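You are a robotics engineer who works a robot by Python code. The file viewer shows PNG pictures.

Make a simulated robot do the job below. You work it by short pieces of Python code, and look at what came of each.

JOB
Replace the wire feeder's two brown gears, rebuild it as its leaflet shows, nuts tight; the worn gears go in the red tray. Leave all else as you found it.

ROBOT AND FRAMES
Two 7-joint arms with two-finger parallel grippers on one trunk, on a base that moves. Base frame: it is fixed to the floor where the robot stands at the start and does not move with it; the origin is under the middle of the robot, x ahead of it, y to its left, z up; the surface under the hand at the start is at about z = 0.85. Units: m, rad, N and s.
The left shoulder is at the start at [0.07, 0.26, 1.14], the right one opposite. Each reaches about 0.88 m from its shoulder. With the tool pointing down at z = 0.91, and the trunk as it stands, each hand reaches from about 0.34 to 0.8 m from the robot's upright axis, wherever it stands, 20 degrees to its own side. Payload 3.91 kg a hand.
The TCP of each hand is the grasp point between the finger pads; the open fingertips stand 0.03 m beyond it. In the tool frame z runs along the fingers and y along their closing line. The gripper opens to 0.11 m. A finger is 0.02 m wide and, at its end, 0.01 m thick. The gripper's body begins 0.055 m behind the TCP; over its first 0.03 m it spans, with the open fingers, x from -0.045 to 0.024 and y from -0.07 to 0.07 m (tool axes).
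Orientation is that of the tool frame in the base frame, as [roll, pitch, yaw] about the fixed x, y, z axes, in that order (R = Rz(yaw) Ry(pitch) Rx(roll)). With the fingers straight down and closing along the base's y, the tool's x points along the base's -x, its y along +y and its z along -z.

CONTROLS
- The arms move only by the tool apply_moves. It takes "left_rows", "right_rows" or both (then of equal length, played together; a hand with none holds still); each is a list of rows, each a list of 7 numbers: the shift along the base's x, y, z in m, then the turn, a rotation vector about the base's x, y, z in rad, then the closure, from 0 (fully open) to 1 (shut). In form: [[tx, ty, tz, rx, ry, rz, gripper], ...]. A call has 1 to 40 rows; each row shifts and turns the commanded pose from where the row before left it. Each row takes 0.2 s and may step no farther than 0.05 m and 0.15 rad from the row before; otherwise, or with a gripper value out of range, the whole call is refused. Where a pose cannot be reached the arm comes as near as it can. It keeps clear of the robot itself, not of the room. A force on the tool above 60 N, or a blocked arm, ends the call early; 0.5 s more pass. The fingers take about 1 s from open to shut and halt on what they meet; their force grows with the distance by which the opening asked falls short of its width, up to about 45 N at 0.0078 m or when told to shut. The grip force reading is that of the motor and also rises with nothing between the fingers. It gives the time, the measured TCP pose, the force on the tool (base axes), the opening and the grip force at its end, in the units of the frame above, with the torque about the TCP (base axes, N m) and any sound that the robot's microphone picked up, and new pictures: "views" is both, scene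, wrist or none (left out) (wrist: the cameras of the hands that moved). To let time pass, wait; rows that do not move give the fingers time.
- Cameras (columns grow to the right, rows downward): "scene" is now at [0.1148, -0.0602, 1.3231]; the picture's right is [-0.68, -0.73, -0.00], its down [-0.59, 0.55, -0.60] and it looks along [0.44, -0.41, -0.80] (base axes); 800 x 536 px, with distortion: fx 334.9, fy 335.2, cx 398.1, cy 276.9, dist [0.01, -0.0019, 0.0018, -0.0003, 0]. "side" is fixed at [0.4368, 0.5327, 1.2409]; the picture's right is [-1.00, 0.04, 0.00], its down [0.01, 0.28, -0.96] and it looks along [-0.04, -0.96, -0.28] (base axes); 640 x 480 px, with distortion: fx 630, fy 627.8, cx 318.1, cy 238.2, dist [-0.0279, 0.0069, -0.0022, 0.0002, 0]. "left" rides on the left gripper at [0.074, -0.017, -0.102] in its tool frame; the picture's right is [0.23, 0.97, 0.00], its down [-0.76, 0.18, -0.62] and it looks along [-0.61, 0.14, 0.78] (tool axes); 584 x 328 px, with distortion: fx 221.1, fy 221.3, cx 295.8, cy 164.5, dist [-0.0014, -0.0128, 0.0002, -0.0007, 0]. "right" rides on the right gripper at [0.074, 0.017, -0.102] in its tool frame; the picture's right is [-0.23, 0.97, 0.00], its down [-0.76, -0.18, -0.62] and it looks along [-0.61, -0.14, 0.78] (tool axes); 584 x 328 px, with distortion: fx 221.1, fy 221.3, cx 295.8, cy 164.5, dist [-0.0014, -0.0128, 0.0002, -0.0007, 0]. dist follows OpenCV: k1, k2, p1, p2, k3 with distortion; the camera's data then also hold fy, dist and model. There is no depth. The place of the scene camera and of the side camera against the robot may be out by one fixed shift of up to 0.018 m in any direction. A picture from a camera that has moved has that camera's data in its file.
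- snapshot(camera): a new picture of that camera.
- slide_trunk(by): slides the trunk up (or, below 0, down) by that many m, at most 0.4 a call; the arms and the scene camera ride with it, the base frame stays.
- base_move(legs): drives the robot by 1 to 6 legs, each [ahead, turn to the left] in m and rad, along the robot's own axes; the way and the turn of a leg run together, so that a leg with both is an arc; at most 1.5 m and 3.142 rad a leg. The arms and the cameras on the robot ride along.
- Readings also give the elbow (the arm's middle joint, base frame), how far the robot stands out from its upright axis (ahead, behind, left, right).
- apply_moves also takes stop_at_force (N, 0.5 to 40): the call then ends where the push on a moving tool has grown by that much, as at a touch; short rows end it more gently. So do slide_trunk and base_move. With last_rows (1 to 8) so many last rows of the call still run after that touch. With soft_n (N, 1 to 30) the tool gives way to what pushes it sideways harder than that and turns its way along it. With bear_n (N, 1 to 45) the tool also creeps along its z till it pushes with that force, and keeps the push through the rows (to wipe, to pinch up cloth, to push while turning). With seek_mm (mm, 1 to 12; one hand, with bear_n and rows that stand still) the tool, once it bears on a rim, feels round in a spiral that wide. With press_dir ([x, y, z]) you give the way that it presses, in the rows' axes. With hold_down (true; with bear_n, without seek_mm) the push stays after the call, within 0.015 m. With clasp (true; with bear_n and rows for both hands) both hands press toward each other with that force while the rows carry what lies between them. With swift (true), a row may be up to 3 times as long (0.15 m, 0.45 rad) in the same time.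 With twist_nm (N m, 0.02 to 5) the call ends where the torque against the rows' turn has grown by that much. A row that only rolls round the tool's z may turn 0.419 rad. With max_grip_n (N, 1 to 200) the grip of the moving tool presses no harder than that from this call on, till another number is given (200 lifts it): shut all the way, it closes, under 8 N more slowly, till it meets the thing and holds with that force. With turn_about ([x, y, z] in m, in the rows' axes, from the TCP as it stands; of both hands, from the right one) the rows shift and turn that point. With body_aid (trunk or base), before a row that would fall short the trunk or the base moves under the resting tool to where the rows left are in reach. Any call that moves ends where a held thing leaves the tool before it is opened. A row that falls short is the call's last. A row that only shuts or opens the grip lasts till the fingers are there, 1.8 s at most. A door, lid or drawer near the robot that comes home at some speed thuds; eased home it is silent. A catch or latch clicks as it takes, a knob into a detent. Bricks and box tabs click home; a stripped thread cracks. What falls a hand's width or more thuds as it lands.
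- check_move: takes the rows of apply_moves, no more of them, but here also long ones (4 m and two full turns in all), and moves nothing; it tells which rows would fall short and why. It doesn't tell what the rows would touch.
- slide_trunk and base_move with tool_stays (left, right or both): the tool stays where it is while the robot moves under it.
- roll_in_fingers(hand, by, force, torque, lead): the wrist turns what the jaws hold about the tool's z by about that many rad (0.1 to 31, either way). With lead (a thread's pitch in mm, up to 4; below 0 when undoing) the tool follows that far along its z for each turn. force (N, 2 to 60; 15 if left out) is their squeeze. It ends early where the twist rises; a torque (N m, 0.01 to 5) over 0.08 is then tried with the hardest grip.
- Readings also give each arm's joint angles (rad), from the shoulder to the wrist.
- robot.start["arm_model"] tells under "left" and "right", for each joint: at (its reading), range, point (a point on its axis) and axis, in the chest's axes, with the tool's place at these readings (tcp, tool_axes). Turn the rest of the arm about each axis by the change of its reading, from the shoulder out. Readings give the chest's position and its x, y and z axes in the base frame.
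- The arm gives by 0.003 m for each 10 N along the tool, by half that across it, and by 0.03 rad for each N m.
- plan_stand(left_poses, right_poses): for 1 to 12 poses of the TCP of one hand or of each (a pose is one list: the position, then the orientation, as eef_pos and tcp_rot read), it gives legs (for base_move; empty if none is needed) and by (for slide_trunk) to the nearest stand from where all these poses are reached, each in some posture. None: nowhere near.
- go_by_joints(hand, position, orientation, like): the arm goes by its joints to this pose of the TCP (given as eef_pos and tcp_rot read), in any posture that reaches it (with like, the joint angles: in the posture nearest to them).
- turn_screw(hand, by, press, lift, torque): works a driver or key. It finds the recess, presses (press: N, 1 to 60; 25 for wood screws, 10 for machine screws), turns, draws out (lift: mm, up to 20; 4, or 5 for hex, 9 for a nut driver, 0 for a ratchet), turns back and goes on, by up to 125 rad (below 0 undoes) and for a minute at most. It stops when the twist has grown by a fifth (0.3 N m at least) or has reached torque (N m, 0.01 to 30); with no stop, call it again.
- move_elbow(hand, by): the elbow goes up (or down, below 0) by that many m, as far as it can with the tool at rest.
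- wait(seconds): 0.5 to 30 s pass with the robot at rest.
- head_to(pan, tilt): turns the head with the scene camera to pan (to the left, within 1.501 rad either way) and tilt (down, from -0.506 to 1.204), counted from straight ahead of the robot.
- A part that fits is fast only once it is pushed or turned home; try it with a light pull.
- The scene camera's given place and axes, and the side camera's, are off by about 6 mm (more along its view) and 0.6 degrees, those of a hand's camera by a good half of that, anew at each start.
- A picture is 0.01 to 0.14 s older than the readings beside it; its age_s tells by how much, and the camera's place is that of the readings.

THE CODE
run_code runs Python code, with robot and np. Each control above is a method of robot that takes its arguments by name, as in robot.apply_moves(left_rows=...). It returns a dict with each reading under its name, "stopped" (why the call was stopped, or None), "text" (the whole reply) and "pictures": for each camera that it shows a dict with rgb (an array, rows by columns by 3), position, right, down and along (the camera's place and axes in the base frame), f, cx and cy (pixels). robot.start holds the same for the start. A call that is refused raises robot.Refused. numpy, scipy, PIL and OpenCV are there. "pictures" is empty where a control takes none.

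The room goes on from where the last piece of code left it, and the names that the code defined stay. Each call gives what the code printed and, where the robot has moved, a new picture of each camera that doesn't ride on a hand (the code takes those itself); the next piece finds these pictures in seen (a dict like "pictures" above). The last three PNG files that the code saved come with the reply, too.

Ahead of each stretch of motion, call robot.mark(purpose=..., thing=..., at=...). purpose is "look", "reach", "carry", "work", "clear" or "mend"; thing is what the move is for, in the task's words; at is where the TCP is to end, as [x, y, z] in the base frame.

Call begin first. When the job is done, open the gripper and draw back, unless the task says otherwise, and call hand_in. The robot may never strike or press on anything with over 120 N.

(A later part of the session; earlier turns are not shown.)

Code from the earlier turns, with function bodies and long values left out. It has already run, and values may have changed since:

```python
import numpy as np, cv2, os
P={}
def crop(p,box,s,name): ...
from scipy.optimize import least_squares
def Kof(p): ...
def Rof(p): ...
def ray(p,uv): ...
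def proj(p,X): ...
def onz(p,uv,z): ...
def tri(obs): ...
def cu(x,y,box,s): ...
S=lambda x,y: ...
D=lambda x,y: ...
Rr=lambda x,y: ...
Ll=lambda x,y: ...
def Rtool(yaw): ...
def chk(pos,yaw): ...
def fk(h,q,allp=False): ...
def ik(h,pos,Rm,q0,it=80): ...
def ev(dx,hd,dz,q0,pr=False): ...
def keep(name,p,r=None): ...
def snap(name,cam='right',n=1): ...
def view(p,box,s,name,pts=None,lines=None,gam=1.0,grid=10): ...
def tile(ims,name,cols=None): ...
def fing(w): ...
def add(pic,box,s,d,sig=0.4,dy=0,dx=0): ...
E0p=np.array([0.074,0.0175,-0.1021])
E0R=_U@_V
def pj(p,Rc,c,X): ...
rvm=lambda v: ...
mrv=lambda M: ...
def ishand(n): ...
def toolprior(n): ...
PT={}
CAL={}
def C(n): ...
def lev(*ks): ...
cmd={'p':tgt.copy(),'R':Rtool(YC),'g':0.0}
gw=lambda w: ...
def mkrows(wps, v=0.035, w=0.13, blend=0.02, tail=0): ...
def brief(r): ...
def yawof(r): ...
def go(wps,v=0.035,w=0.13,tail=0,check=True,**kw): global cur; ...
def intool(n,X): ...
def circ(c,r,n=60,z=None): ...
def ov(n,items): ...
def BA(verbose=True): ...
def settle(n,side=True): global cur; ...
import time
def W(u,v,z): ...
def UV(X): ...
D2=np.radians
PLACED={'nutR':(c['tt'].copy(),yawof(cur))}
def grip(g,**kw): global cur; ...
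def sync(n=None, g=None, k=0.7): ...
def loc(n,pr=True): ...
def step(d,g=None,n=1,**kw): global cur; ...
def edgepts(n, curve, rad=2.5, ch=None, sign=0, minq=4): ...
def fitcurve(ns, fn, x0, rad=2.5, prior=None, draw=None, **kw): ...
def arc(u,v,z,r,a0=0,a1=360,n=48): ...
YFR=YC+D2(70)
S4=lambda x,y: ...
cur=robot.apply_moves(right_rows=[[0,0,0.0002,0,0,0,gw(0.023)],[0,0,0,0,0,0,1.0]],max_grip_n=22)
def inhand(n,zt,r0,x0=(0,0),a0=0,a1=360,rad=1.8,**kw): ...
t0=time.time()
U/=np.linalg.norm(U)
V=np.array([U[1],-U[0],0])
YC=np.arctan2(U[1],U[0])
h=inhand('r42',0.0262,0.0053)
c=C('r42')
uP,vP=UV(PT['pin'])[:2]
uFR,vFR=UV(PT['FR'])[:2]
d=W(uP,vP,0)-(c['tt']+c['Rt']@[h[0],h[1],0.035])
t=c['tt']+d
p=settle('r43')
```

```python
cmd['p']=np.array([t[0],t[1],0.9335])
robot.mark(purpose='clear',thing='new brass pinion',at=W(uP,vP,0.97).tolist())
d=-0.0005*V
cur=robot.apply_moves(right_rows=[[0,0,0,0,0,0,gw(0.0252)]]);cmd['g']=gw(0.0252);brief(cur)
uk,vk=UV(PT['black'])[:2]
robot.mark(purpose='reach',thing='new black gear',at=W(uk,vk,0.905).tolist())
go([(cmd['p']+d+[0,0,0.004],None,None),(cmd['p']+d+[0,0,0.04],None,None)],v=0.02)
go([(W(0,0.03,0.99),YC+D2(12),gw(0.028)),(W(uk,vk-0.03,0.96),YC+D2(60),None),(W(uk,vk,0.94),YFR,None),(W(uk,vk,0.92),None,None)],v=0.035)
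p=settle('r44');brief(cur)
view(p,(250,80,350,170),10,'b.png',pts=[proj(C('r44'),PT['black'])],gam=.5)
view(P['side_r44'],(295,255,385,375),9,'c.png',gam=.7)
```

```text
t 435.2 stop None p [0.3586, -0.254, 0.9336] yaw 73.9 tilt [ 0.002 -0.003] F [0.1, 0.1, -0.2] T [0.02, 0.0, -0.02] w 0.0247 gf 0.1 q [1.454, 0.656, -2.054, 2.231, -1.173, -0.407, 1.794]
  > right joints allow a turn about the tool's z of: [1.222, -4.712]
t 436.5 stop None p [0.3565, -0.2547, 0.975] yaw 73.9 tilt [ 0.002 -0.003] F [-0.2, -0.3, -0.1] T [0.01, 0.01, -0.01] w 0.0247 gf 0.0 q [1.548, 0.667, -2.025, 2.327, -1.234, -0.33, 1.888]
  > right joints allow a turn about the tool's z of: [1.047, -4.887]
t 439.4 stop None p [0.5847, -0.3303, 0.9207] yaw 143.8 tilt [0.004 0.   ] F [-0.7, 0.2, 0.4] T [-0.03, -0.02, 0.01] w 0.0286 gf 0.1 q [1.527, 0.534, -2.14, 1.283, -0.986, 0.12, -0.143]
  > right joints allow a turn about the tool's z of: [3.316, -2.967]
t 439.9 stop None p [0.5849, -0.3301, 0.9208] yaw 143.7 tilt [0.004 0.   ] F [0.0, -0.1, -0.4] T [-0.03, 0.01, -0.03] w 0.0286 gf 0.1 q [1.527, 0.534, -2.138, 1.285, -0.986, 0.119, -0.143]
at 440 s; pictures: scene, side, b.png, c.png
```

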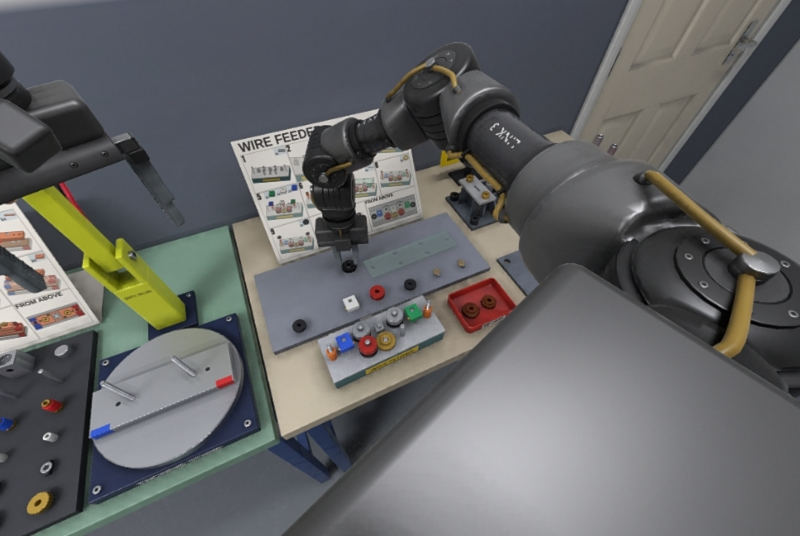

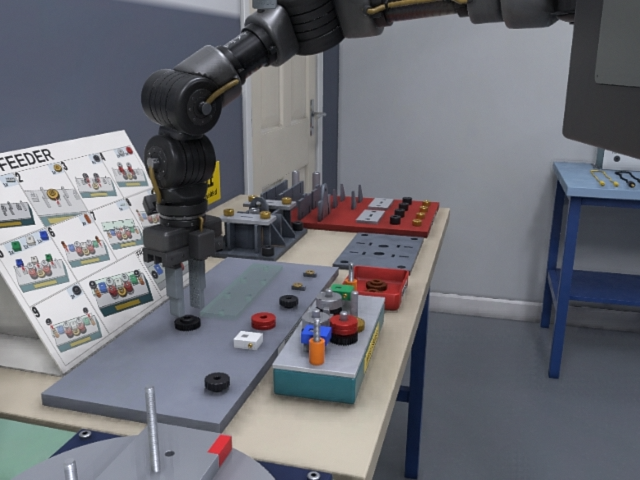

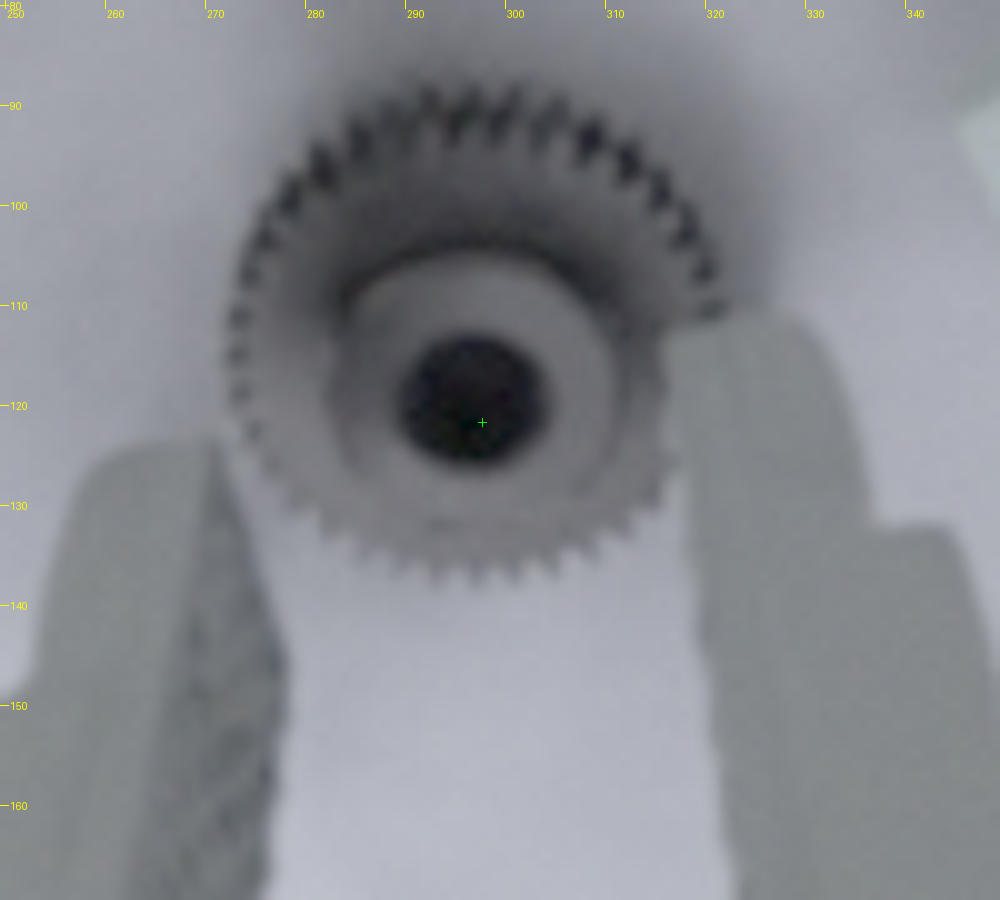

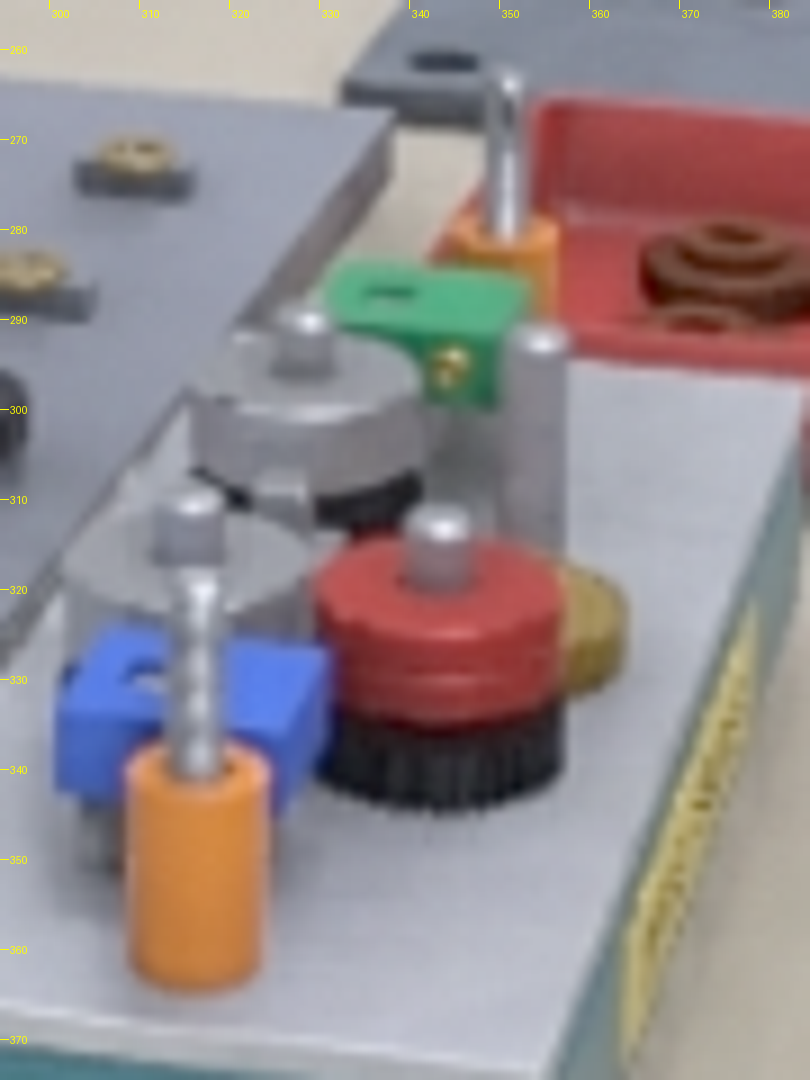

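```python
c=C('r44');g0=UV(onz(c,(296.9,119.6),0.879));print(g0)
x=fitcurve(['r44'],lambda x,n:[arc(x[0],x[1],0.879,x[2])],[g0[0],g0[1],0.0055],rad=1.5,minq=2)
cmd['p']=c['tt'].copy()
go([(W(x[0],x[1],0.913),None,None),(W(x[0],x[1],0.909),None,None)],v=0.008)
go([(W(x[0],x[1],0.901),None,None)],v=0.0015,stop_at_force=3)
zt=cur['right_eef_pos'][2];cmd['p']=W(x[0],x[1],zt)
cur=robot.apply_moves(right_rows=[[0,0,0.0002,0,0,0,gw(0.023)],[0,0,0,0,0,0,1.0]],max_grip_n=22);cmd['g']=1.0;brief(cur)
p=settle('r45');brief(cur)
tile([view(P[n],(260,90,335,160),9,None,gam=.5) for n in ['r35','r45']],'a.png')
h45=inhand('r45',0.0262,0.0055,minq=2);h35=inhand('r35',0.0262,0.0055,minq=2)
```

```text
[-0.0104  0.2219  0.879 ]
fit [-0.0102  0.2216  0.0056] n 48 mad px 0.1
t 441.0 stop None p [0.5856, -0.3322, 0.909] yaw 143.7 tilt [0.004 0.   ] F [0.1, -0.4, 0.7] T [-0.02, 0.01, -0.01] w 0.0286 gf 0.1 q [1.501, 0.524, -2.142, 1.248, -0.969, 0.122, -0.159]
  > right joints allow a turn about the tool's z of: [3.491, -2.967]
t 442.5 stop stopped in row 5 (right hand): the force on the tool changed by as much as was asked; the commanded pose now lies on the row's line, as far along as the tool got p [0.5872, -0.3321, 0.905] yaw 143.7 tilt [0.004 0.   ] F [-0.7, 0.4, 0.6] T [0.02, 0.04, 0.02] w 0.0286 gf 0.1 q [1.494, 0.52, -2.143, 1.236, -0.965, 0.122, -0.162]
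  > right joints allow a turn about the tool's z of: [3.491, -2.967]
  > stopped in row 5 (right hand): the force on the tool changed by as much as was asked; the commanded pose now lies on the row's line, as far along as the tool got
t 443.5 stop None p [0.5861, -0.3323, 0.9057] yaw 143.7 tilt [0.004 0.   ] F [0.2, -0.7, 0.4] T [-0.03, 0.01, -0.01] w 0.0209 gf 22.1 q [1.492, 0.52, -2.143, 1.236, -0.965, 0.124, -0.164]
  > right joints allow a turn about the tool's z of: [3.491, -2.967]
t 444.0 stop None p [0.586, -0.3321, 0.9056] yaw 143.7 tilt [0.004 0.   ] F [0.4, -0.2, -0.3] T [0.0, 0.0, -0.01] w 0.0209 gf 22.3 q [1.492, 0.52, -2.143, 1.236, -0.965, 0.124, -0.164]
fit [ 0.0003 -0.0002  0.0057] n 44 mad px 0.1
fit [ 0.0002 -0.0004  0.0058] n 45 mad px 0.28
at 444 s; pictures: scene, side, a.png
```

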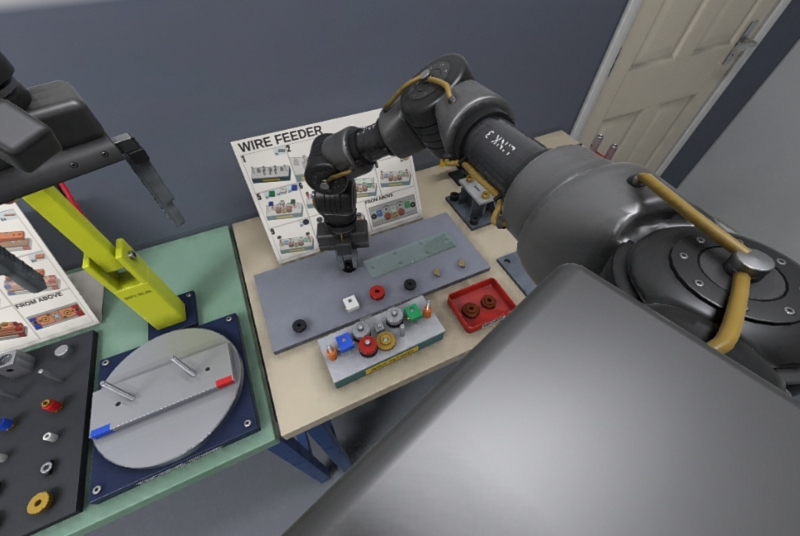

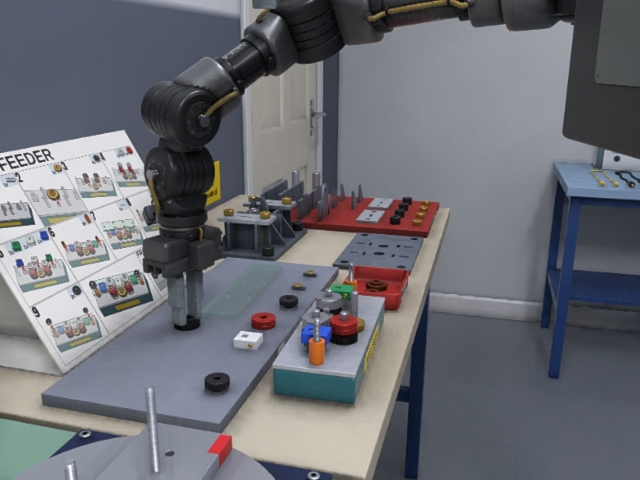

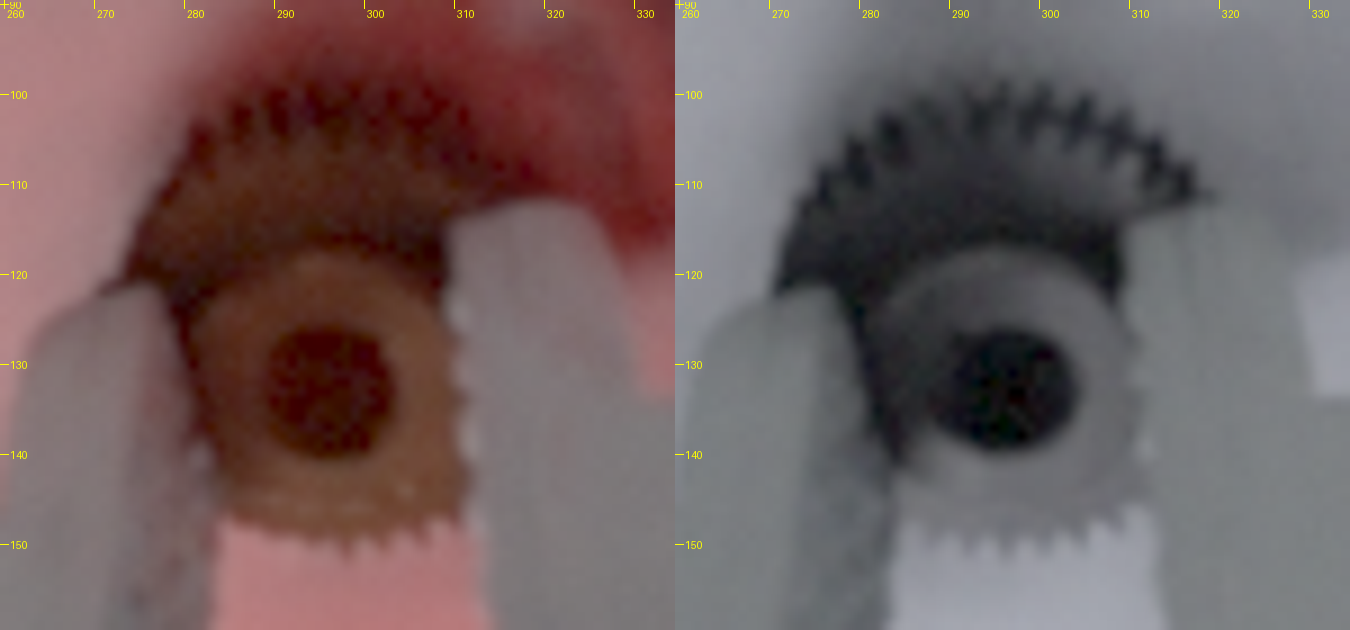

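```python
sync('r45',k=0.5)
robot.mark(purpose='carry',thing='new black gear onto the right front axle',at=W(uFR,vFR,0.934).tolist())
go([(cmd['p']+[0,0,0.025],None,None),(W(-0.02,0.16,0.975),None,None),(W(-0.036,0.01,0.995),None,None),(W(uFR,vFR,0.988),YFR,None),(W(uFR,vFR,0.978),None,None)],v=0.035)
p=settle('r46');brief(cur)
view(p,(170,10,400,210),5.5,'a.png',pts=[proj(C('r46'),PT[k]) for k in PT],gam=.7)
```

```text
t 446.5 stop None p [0.3459, -0.2925, 0.9763] yaw 144.3 tilt [-0.005  0.002] F [0.2, -0.4, -1.3] T [-0.02, 0.0, -0.03] w 0.0209 gf 22.1 q [1.6, 0.78, -2.115, 2.346, -1.164, -0.339, 0.543]
  > right joints allow a turn about the tool's z of: [2.443, -3.491]
t 447.0 stop None p [0.3459, -0.2925, 0.9764] yaw 144.3 tilt [-0.003  0.   ] F [0.6, 0.0, -0.2] T [-0.01, 0.03, 0.01] w 0.0209 gf 22.3 q [1.6, 0.78, -2.115, 2.346, -1.164, -0.339, 0.541]
at 447 s; pictures: scene, side, a.png
```

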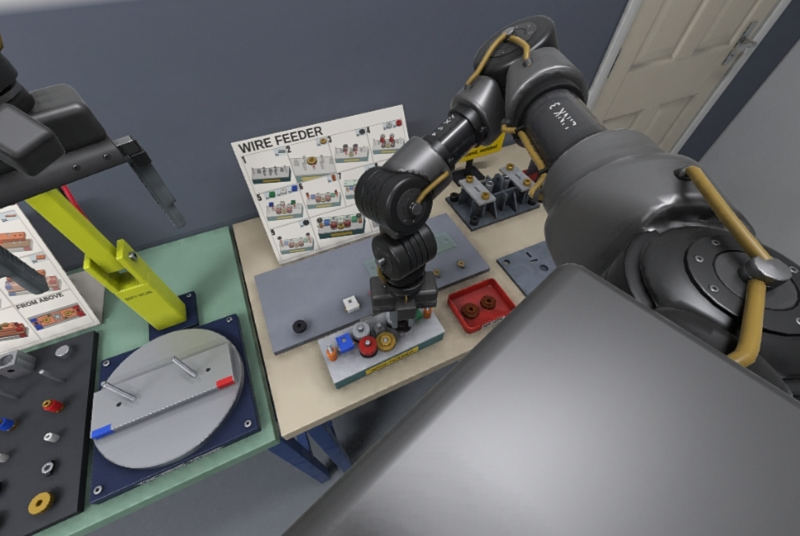

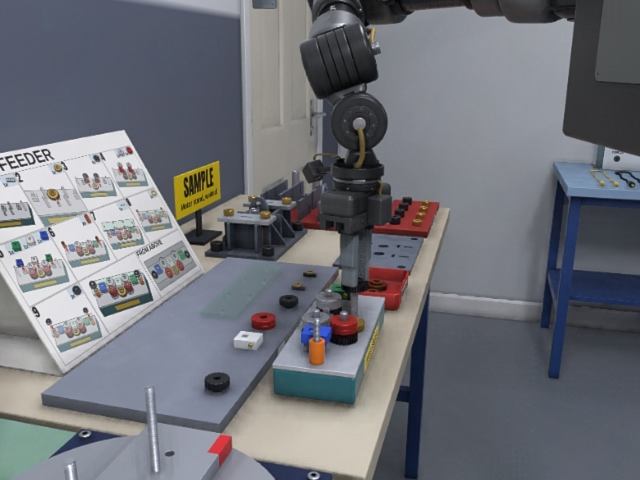

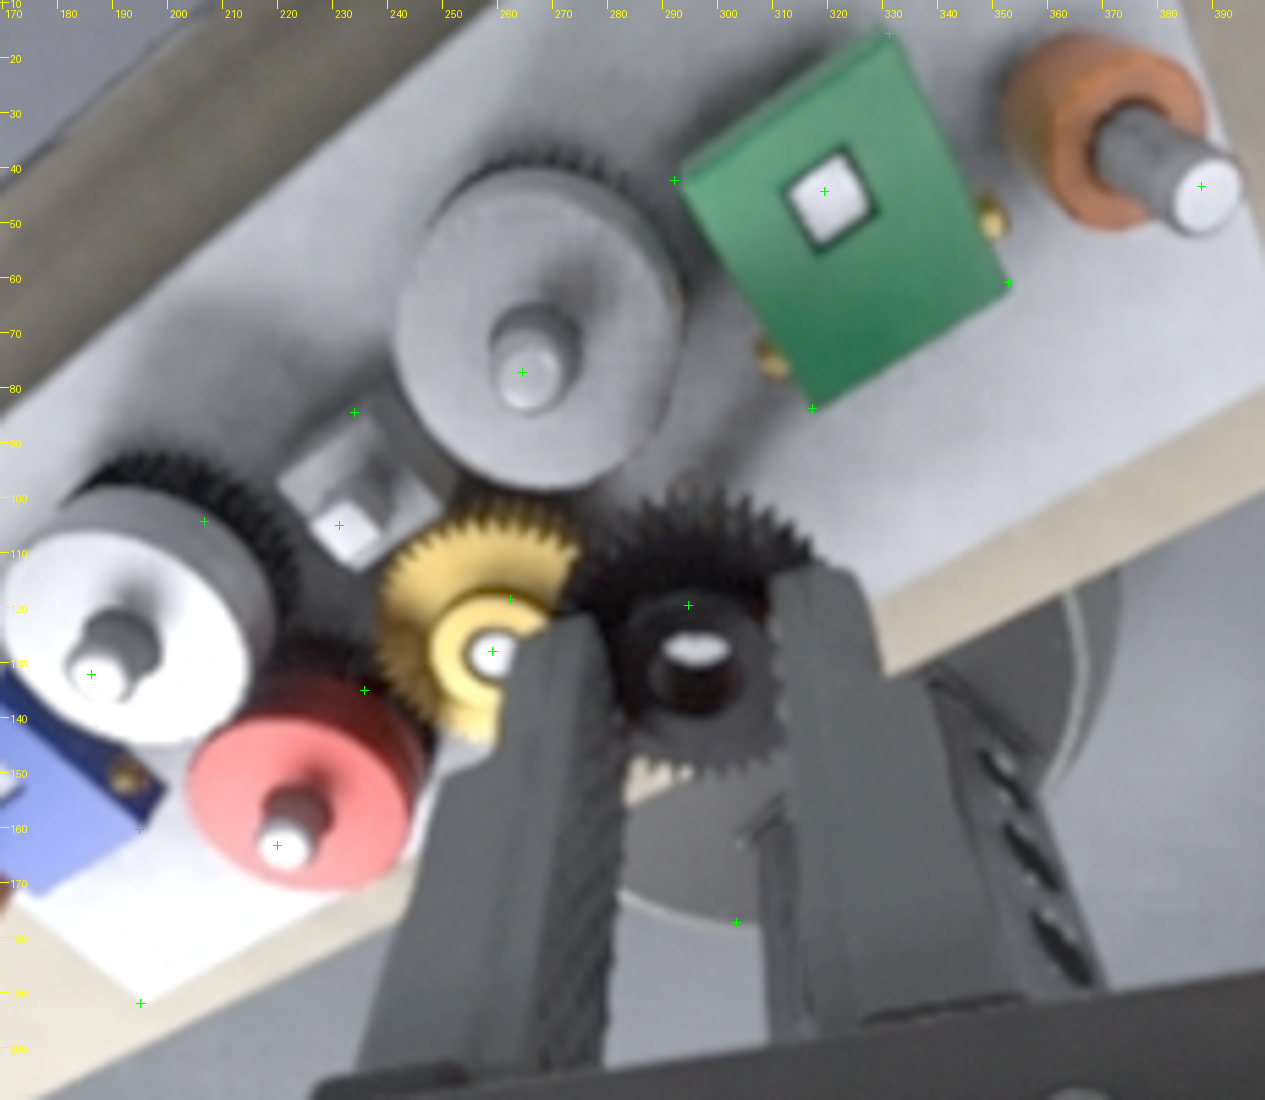

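```python
add('r46',(170,10),5.5,dict(BR=(528,380),FL=(285,849),BL=(100,680),post=(345,530),gBL=(681,188),gBR=(893,42),gFR=(1013,288),gFL=(818,412),gP=(830,198),studR=(1206,196),pin=(497,655),cFL=(146,1005)),sig=0.4);loc('r46')
h=inhand('r46',0.0262,0.0055,a0=90,a1=270,minq=1.5);h=h45
def aim(n,h,zt,target):
    c=C(n);cmd['p']=c['tt'].copy();d=np.array(target)-(c['tt']+c['Rt']@[h[0],h[1],zt]);d[2]=0;print('correction mm',d*1e3);return c['tt']+d
t=aim('r46',h,0.039,PT['FR'])
go([((t[0],t[1],0.9745),None,None),((t[0],t[1],0.929),None,None)],v=0.003,stop_at_force=4)
p=settle('r47');brief(cur)
tile([view(P[n],(230,60,340,200),6,None,gam=.5) for n in ['r33','r47']],'a.png')
tile([view(P[n],(305,280,375,340),9,None,gam=.7) for n in ['side_r33','side_r47']],'b.png')
```

```text
r46 d [ 1.  -0.1  0.2  0.1  0.  -0.5] res {'BR': [0.1, -0.3], 'FL': [-0.2, 0.0], 'BL': [-0.3, -0.3], 'post': [0.2, 0.1], 'gBL': [-0.0, -0.1], 'gBR': [0.4, -0.0], 'gFR': [-0.1, 0.2], 'gFL': [-0.1, 0.4], 'gP': [-0.0, 0.1], 'studR': [-0.1, -0.2], 'pin': [0.0, 0.1], 'cFL': [-0.1, 0.0]} tt [ 0.3477 -0.2925  0.9766] cmd [ 0.348  -0.2921  0.978 ]
fit [0.0003 0.     0.0058] n 48 mad px 0.1
correction mm [0.0888 0.4825 0.    ]
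t 451.1 stop stopped in row 18 (right hand): the force on the tool changed by as much as was asked; the commanded pose now lies on the row's line, as far along as the tool got p [0.3474, -0.2924, 0.9329] yaw 144.3 tilt [-0.003  0.   ] F [-0.9, -0.1, -0.3] T [-0.01, 0.02, 0.02] w 0.0209 gf 21.8 q [1.48, 0.771, -2.121, 2.248, -1.107, -0.419, 0.447]
  > right joints allow a turn about the tool's z of: [2.443, -3.491]
  > stopped in row 18 (right hand): the force on the tool changed by as much as was asked; the commanded pose now lies on the row's line, as far along as the tool got
t 451.6 stop None p [0.3474, -0.2924, 0.9329] yaw 144.3 tilt [-0.003  0.   ] F [-1.1, 0.0, 0.2] T [0.0, -0.03, 0.01] w 0.0209 gf 22.1 q [1.48, 0.771, -2.121, 2.248, -1.108, -0.421, 0.447]
at 452 s; pictures: scene, side, a.png, b.png
```

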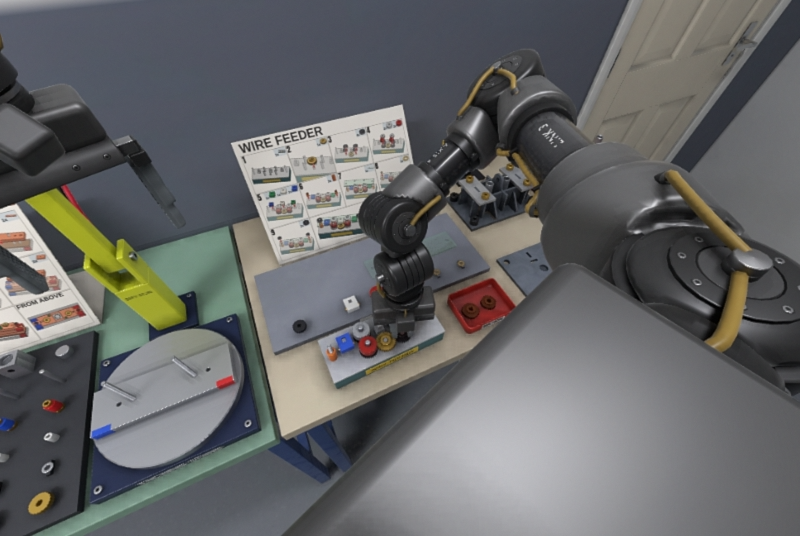

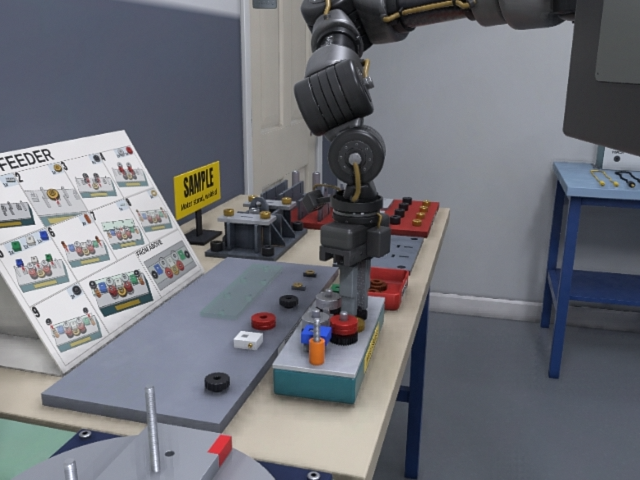

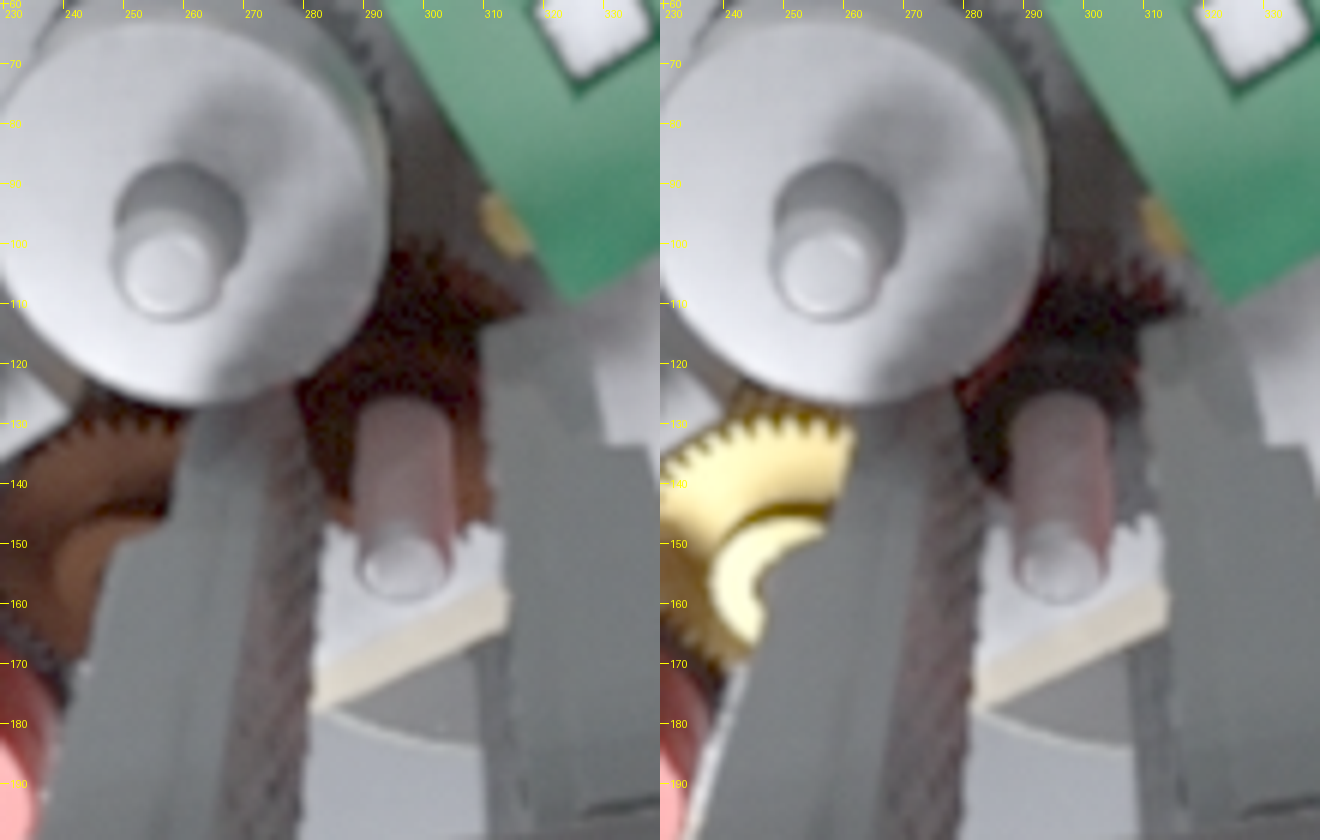

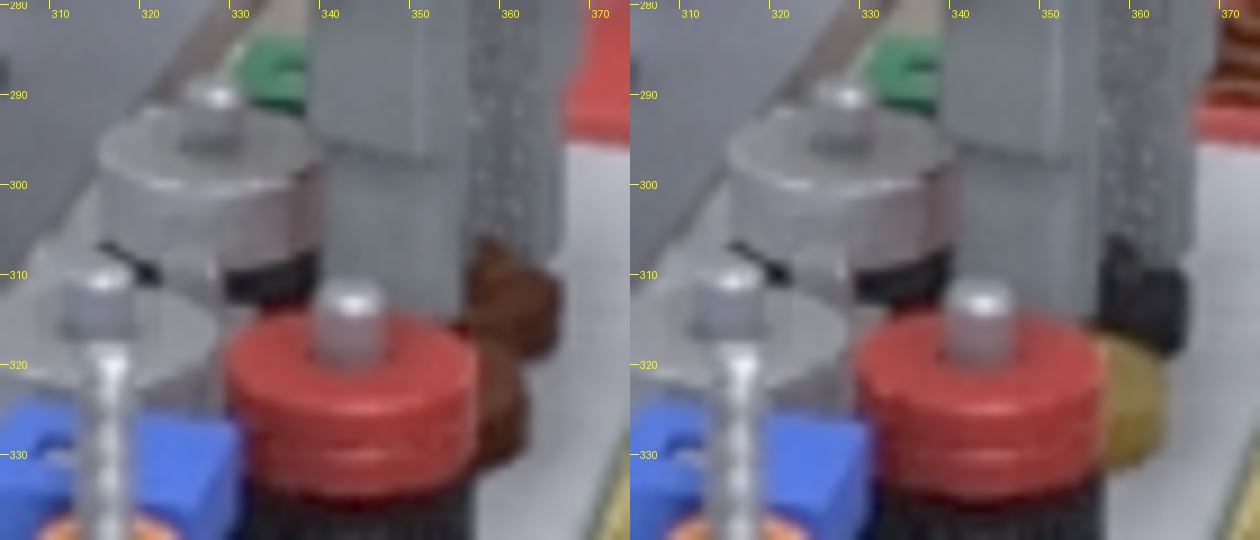

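```python
cmd['p']=np.array([t[0],t[1],0.9333])
robot.mark(purpose='clear',thing='new black gear',at=W(uFR,vFR,0.97).tolist())
grip(gw(0.0262))
q=PLACED['rollR'][0];uq,vq=UV(q)[:2];print(q)
robot.mark(purpose='reach',thing='right red roller',at=q.tolist())
go([(cmd['p']+[0,0,0.04],None,None),(W(-0.039,0.02,0.985),None,gw(0.03)),(W(uq,vq-0.01,0.96),None,gw(0.045)),(W(uq,vq,0.935),YFR,None),(W(uq,vq,0.8992),None,None)],v=0.03)
cur=robot.apply_moves(right_rows=[[0,0,0,0,0,0,1.0]],max_grip_n=22);cmd['g']=1.0;brief(cur)
p=settle('r48');brief(cur)
tile([view(P[n],(255,90,340,170),8,None,gam=.7) for n in ['r31','r48']],'a.png')
h30=inhand('r30',0.0193,0.0055);h48=inhand('r48',0.0193,0.0055)
```

```text
t 452.7 stop None p [0.3478, -0.2927, 0.9343] yaw 144.3 tilt [-0.002  0.002] F [0.0, 0.5, 0.7] T [0.01, 0.01, 0.0] w 0.0259 gf 0.0 q [1.48, 0.771, -2.121, 2.248, -1.107, -0.419, 0.447]
  > right joints allow a turn about the tool's z of: [2.443, -3.491]
[ 0.4754 -0.3312  0.8982]
t 455.1 stop None p [0.4745, -0.3303, 0.8982] yaw 144.2 tilt [-0.002 -0.002] F [-0.7, 0.8, 0.1] T [-0.01, -0.03, 0.01] w 0.0446 gf 0.0 q [1.461, 0.726, -2.094, 1.719, -0.991, -0.166, 0.019]
  > right joints allow a turn about the tool's z of: [3.142, -3.142]
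t 456.1 stop None p [0.4747, -0.3307, 0.8986] yaw 144.2 tilt [-0. -0.] F [-0.3, 0.7, 0.2] T [0.02, 0.0, -0.02] w 0.0346 gf 21.2 q [1.461, 0.728, -2.093, 1.719, -0.991, -0.164, 0.017]
  > right joints allow a turn about the tool's z of: [3.142, -3.142]
t 456.6 stop None p [0.4747, -0.3307, 0.8986] yaw 144.2 tilt [-0. -0.] F [-0.4, 0.6, 0.8] T [-0.02, -0.01, 0.02] w 0.0345 gf 21.0 q [1.461, 0.728, -2.093, 1.719, -0.991, -0.164, 0.017]
fit [ 0.0004 -0.0002  0.0059] n 48 mad px 0.1
fit [0.0016 0.     0.0056] n 48 mad px 0.1
at 457 s; pictures: scene, side, a.png
```

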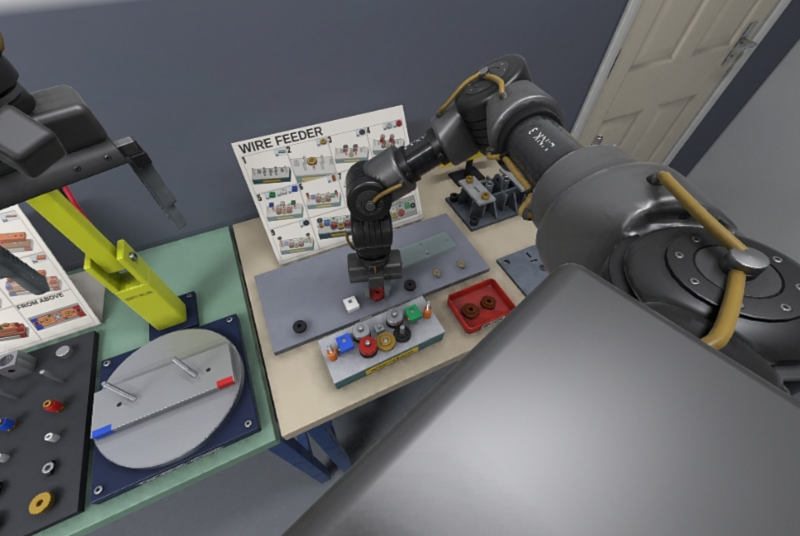

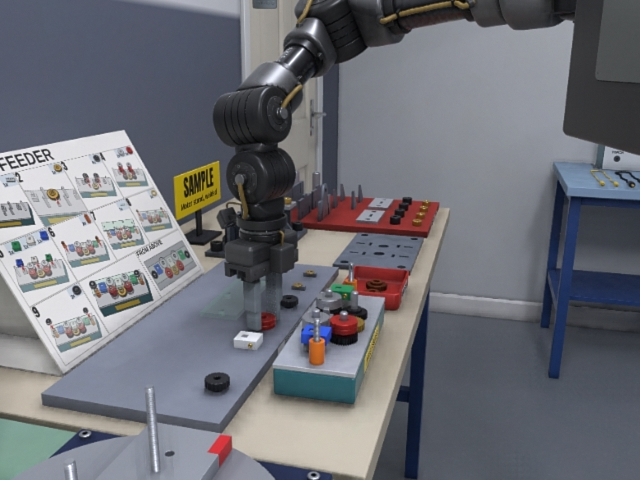

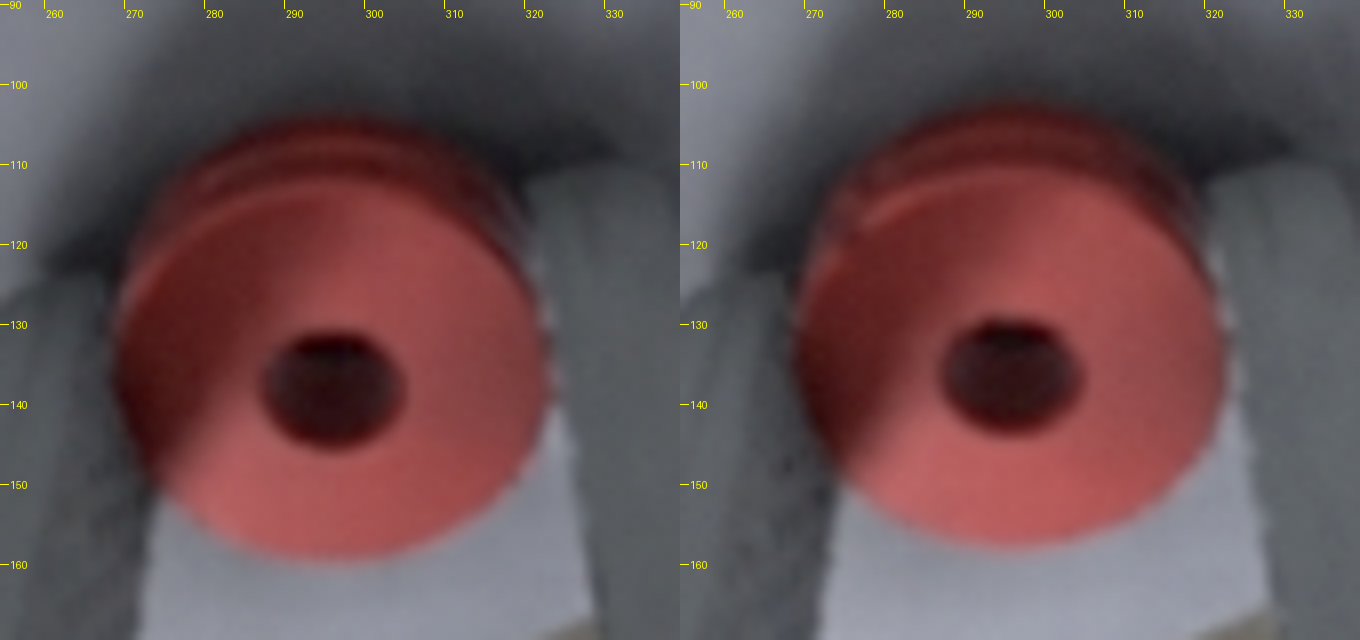

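```python
def tcirc(n,x,y,z,r,a0=0,a1=360,k=48):
    c=C(n);t=np.radians(np.linspace(a0,a1,k));return np.c_[x+r*np.cos(t),y+r*np.sin(t),np.full(k,z)]@c['Rt'].T+c['tt']
A_=fitcurve(['r31'],lambda x,n:[tcirc(n,x[0],x[1],0.0193,x[2],100,260),tcirc(n,x[0],x[1],0.0193+x[3],x[2],-60,60),tcirc(n,x[0],x[1],0.0193,x[4])],[0.0004,0,0.0178,0.013,0.0057],rad=1.8,ch=[1,-.5,-.5],minq=2)
B_=fitcurve(['r48'],lambda x,n:[tcirc(n,x[0],x[1],x[2],A_[2],100,260),tcirc(n,x[0],x[1],x[2]+A_[3],A_[2],-60,60),tcirc(n,x[0],x[1],x[2],A_[4])],[0.0014,0,0.0195],rad=1.8,ch=[1,-.5,-.5],minq=2)
def relpose(na,nb,pts3):
    # pose of picture nb from static points seen in na (tracked)
    ca=C(na);uv=np.atleast_2d(proj(ca,pts3)).astype(np.float32);u0=np.atleast_2d(proj(C(nb),pts3)).astype(np.float32)
    ga,gb=[cv2.cvtColor(P[n]['rgb'],cv2.COLOR_RGB2GRAY) for n in(na,nb)]
    u1,stt,err=cv2.calcOpticalFlowPyrLK(ga,gb,uv[:,None],u0[:,None].copy(),winSize=(15,15),maxLevel=0,flags=cv2.OPTFLOW_USE_INITIAL_FLOW,criteria=(3,50,0.003))
    u1=u1[:,0];ok=stt[:,0]>0;t,Rm=toolprior(nb);E=CAL['E']
    def cam(d):
        Rt=rvm(d[3:])@Rm;tt=t+d[:3];return rvm(E[3:])@E0R@Rt.T,tt+Rt@(E0p+E[:3]),tt,Rt
    f=lambda d:np.r_[d[:3]/0.0007,d[3:]/0.0014,((pj(P[nb],*cam(d)[:2],np.array(pts3)[ok])-u1[ok])/0.15).ravel()]
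    s=least_squares(f,np.zeros(6),loss='soft_l1',x_scale=1e-3);CAL[('cam',nb)]=cam(s.x)
    print('rel',nb,(cam(s.x)[2]-ca['tt'])*1e3,'res',(s.fun[6:]*0.15).round(2))
c31=C('r31')
pts=[onz(c31,uv,z) for uv,z in [((430,93),0.879),((218,174.5),0.878),((194,173.5),0.878),((263,65),0.871),((468,165),0.894),((160,25),0.873),((435,136),0.852),((562,20),0.872)]]
relpose('r31','r48',pts)
```

```text
fit [ 0.0004 -0.0001  0.0174  0.0134  0.0054] n 144 mad px 0.1
fit [ 0.0009 -0.0001  0.0207] n 144 mad px 0.1
rel r48 [-0.4646  0.1212  1.4031] res [ -0.89  -0.33  -0.63   0.19   0.22   0.2    0.2  -19.03  -0.43   0.41   1.14  -0.37   0.07   0.08]
at 457 s; pictures: none, as the robot has not moved
```

```python
hR=B_.copy()
robot.mark(purpose='carry',thing='right red roller onto its axle',at=W(uFR,vFR,0.942).tolist())
off=-(Rtool(YFR).as_matrix()@[hR[0],hR[1],0])
go([(cmd['p']+[0,0,0.03],None,None),(W(-0.04,0.08,0.975),None,None),(W(-0.038,0.005,0.988),None,None),(W(uFR,vFR,0.982)+off,YFR,None),(W(uFR,vFR,0.973)+off,None,None)],v=0.03)
p=settle('r49');brief(cur)
view(p,(170,10,400,210),5.5,'a.png',pts=[proj(C('r49'),PT[k]) for k in PT],gam=.7)
```

```text
t 458.9 stop None p [0.3469, -0.29, 0.9735] yaw 144.2 tilt [-0. -0.] F [0.9, -0.2, -0.8] T [-0.01, 0.01, 0.02] w 0.0345 gf 21.1 q [1.566, 0.784, -2.077, 2.344, -1.192, -0.349, 0.546]
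  > right joints allow a turn about the tool's z of: [2.443, -3.491]
t 459.4 stop None p [0.3466, -0.2901, 0.9734] yaw 144.2 tilt [-0. -0.] F [-0.8, 0.0, -0.9] T [0.0, 0.03, -0.01] w 0.0345 gf 21.4 q [1.566, 0.784, -2.077, 2.344, -1.192, -0.351, 0.545]
at 459 s; pictures: scene, side, a.png
```

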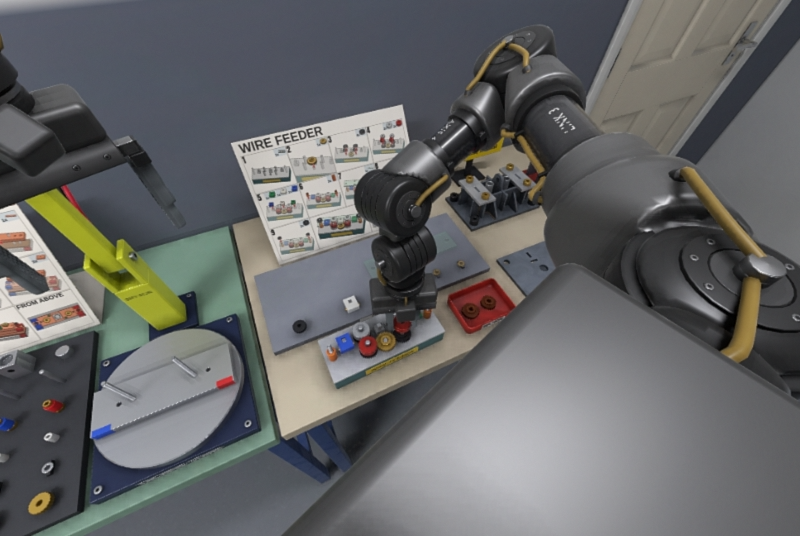

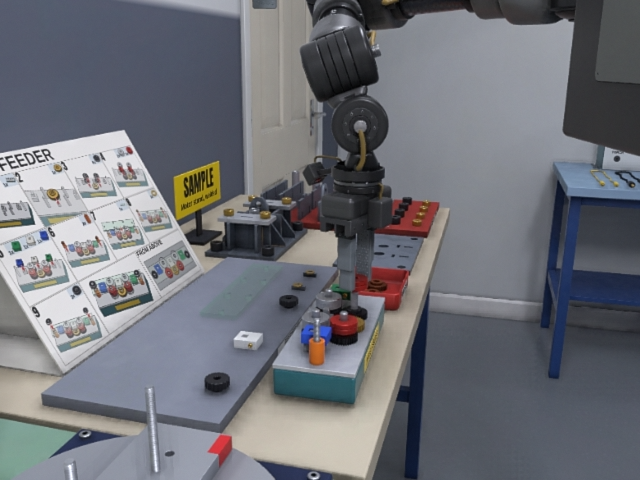

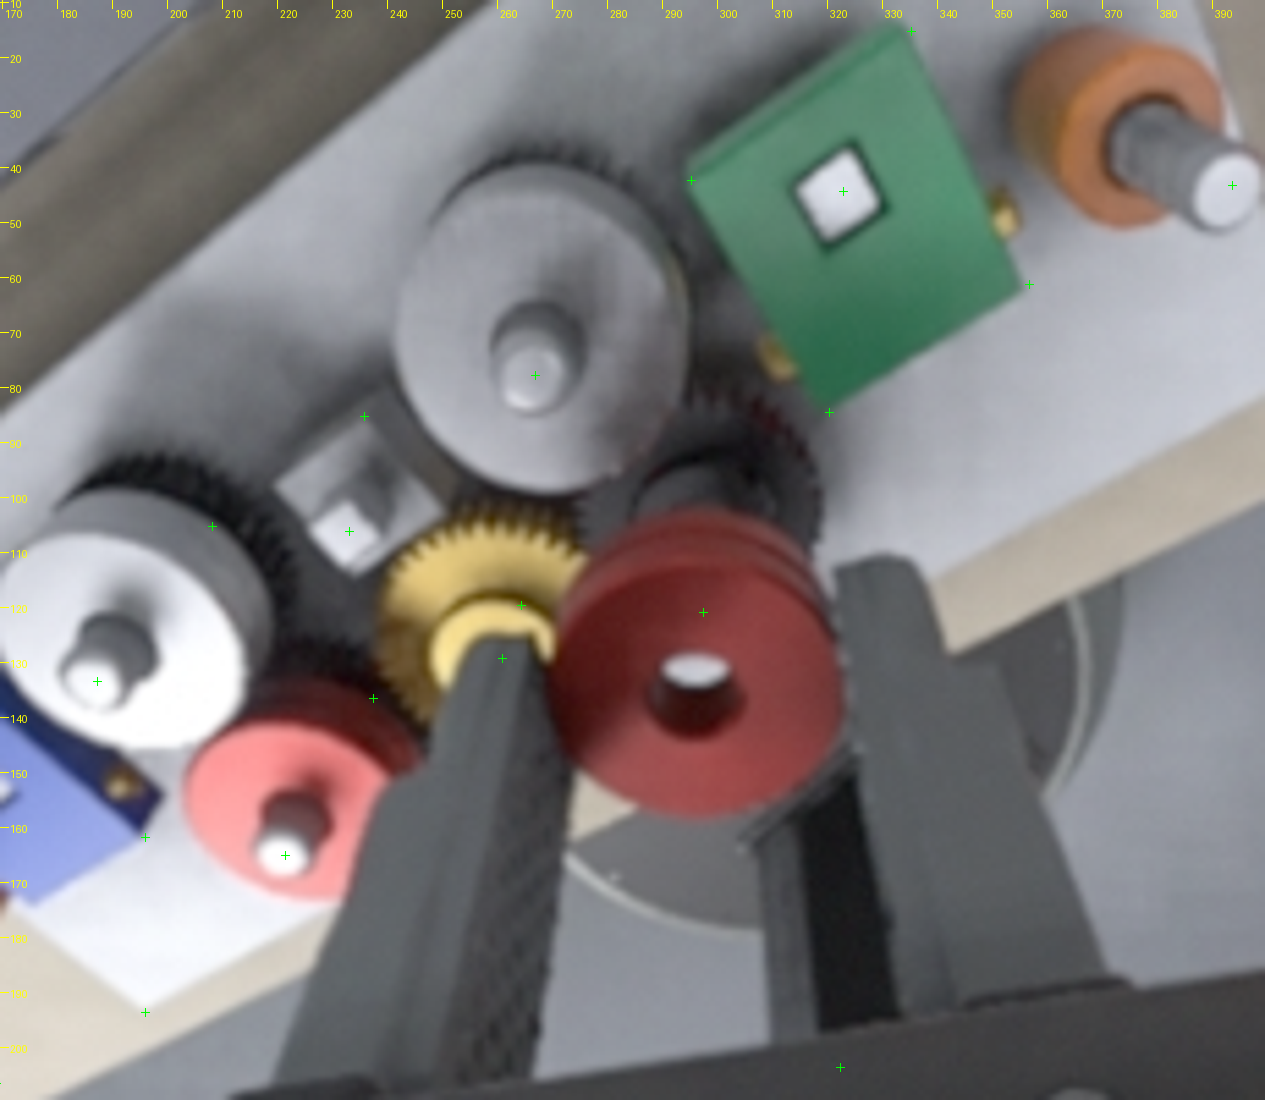

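```python
add('r49',(170,10),5.5,dict(BR=(531,381),FL=(283,857),BL=(94,685),post=(345,533),gBL=(686,184),gBR=(906,35),gFR=(1027,288),gFL=(827,411),gP=(839,195),studR=(1227,189),cFL=(144,1014)),sig=0.4);loc('r49')
t=aim('r49',hR,0.034,PT['FR'])
go([((t[0],t[1],0.970),None,None),((t[0],t[1],0.937),None,None)],v=0.003,stop_at_force=4)
p=settle('r50');brief(cur)
tile([view(P[n],(230,60,340,200),6,None,gam=.6) for n in ['r29','r50']],'a.png')
tile([view(P[n],(305,280,375,340),9,None,gam=.7) for n in ['side_r29','side_r50']],'b.png')
```

```text
r49 d [-0.2 -0.5 -0.2 -0.   0.1 -0.3] res {'BR': [0.2, -0.5], 'FL': [-0.0, 0.1], 'BL': [0.0, -0.1], 'post': [0.1, 0.2], 'gBL': [0.2, -0.1], 'gBR': [0.1, -0.1], 'gFR': [-0.3, -0.1], 'gFL': [-0.2, 0.8], 'gP': [0.1, 0.0], 'studR': [-0.0, 0.1], 'cFL': [-0.1, -0.0]} tt [ 0.3476 -0.2913  0.9735] cmd [ 0.3472 -0.2916  0.973 ]
correction mm [-0.3538 -0.328   0.    ]
t 462.6 stop stopped in row 13 (right hand): the force on the tool changed by as much as was asked; the commanded pose now lies on the row's line, as far along as the tool got p [0.347, -0.2918, 0.9428] yaw 144.2 tilt [-0. -0.] F [0.4, 0.7, -1.5] T [-0.01, 0.0, -0.02] w 0.0347 gf 19.8 q [1.487, 0.777, -2.094, 2.272, -1.143, -0.412, 0.475]
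  > right joints allow a turn about the tool's z of: [2.443, -3.491]
  > stopped in row 13 (right hand): the force on the tool changed by as much as was asked; the commanded pose now lies on the row's line, as far along as the tool got
t 463.1 stop None p [0.3469, -0.2917, 0.9428] yaw 144.2 tilt [-0. -0.] F [-0.6, 0.1, -0.3] T [0.0, 0.01, 0.02] w 0.0347 gf 19.7 q [1.487, 0.777, -2.094, 2.274, -1.143, -0.412, 0.475]
at 463 s; pictures: scene, side, a.png, b.png
```

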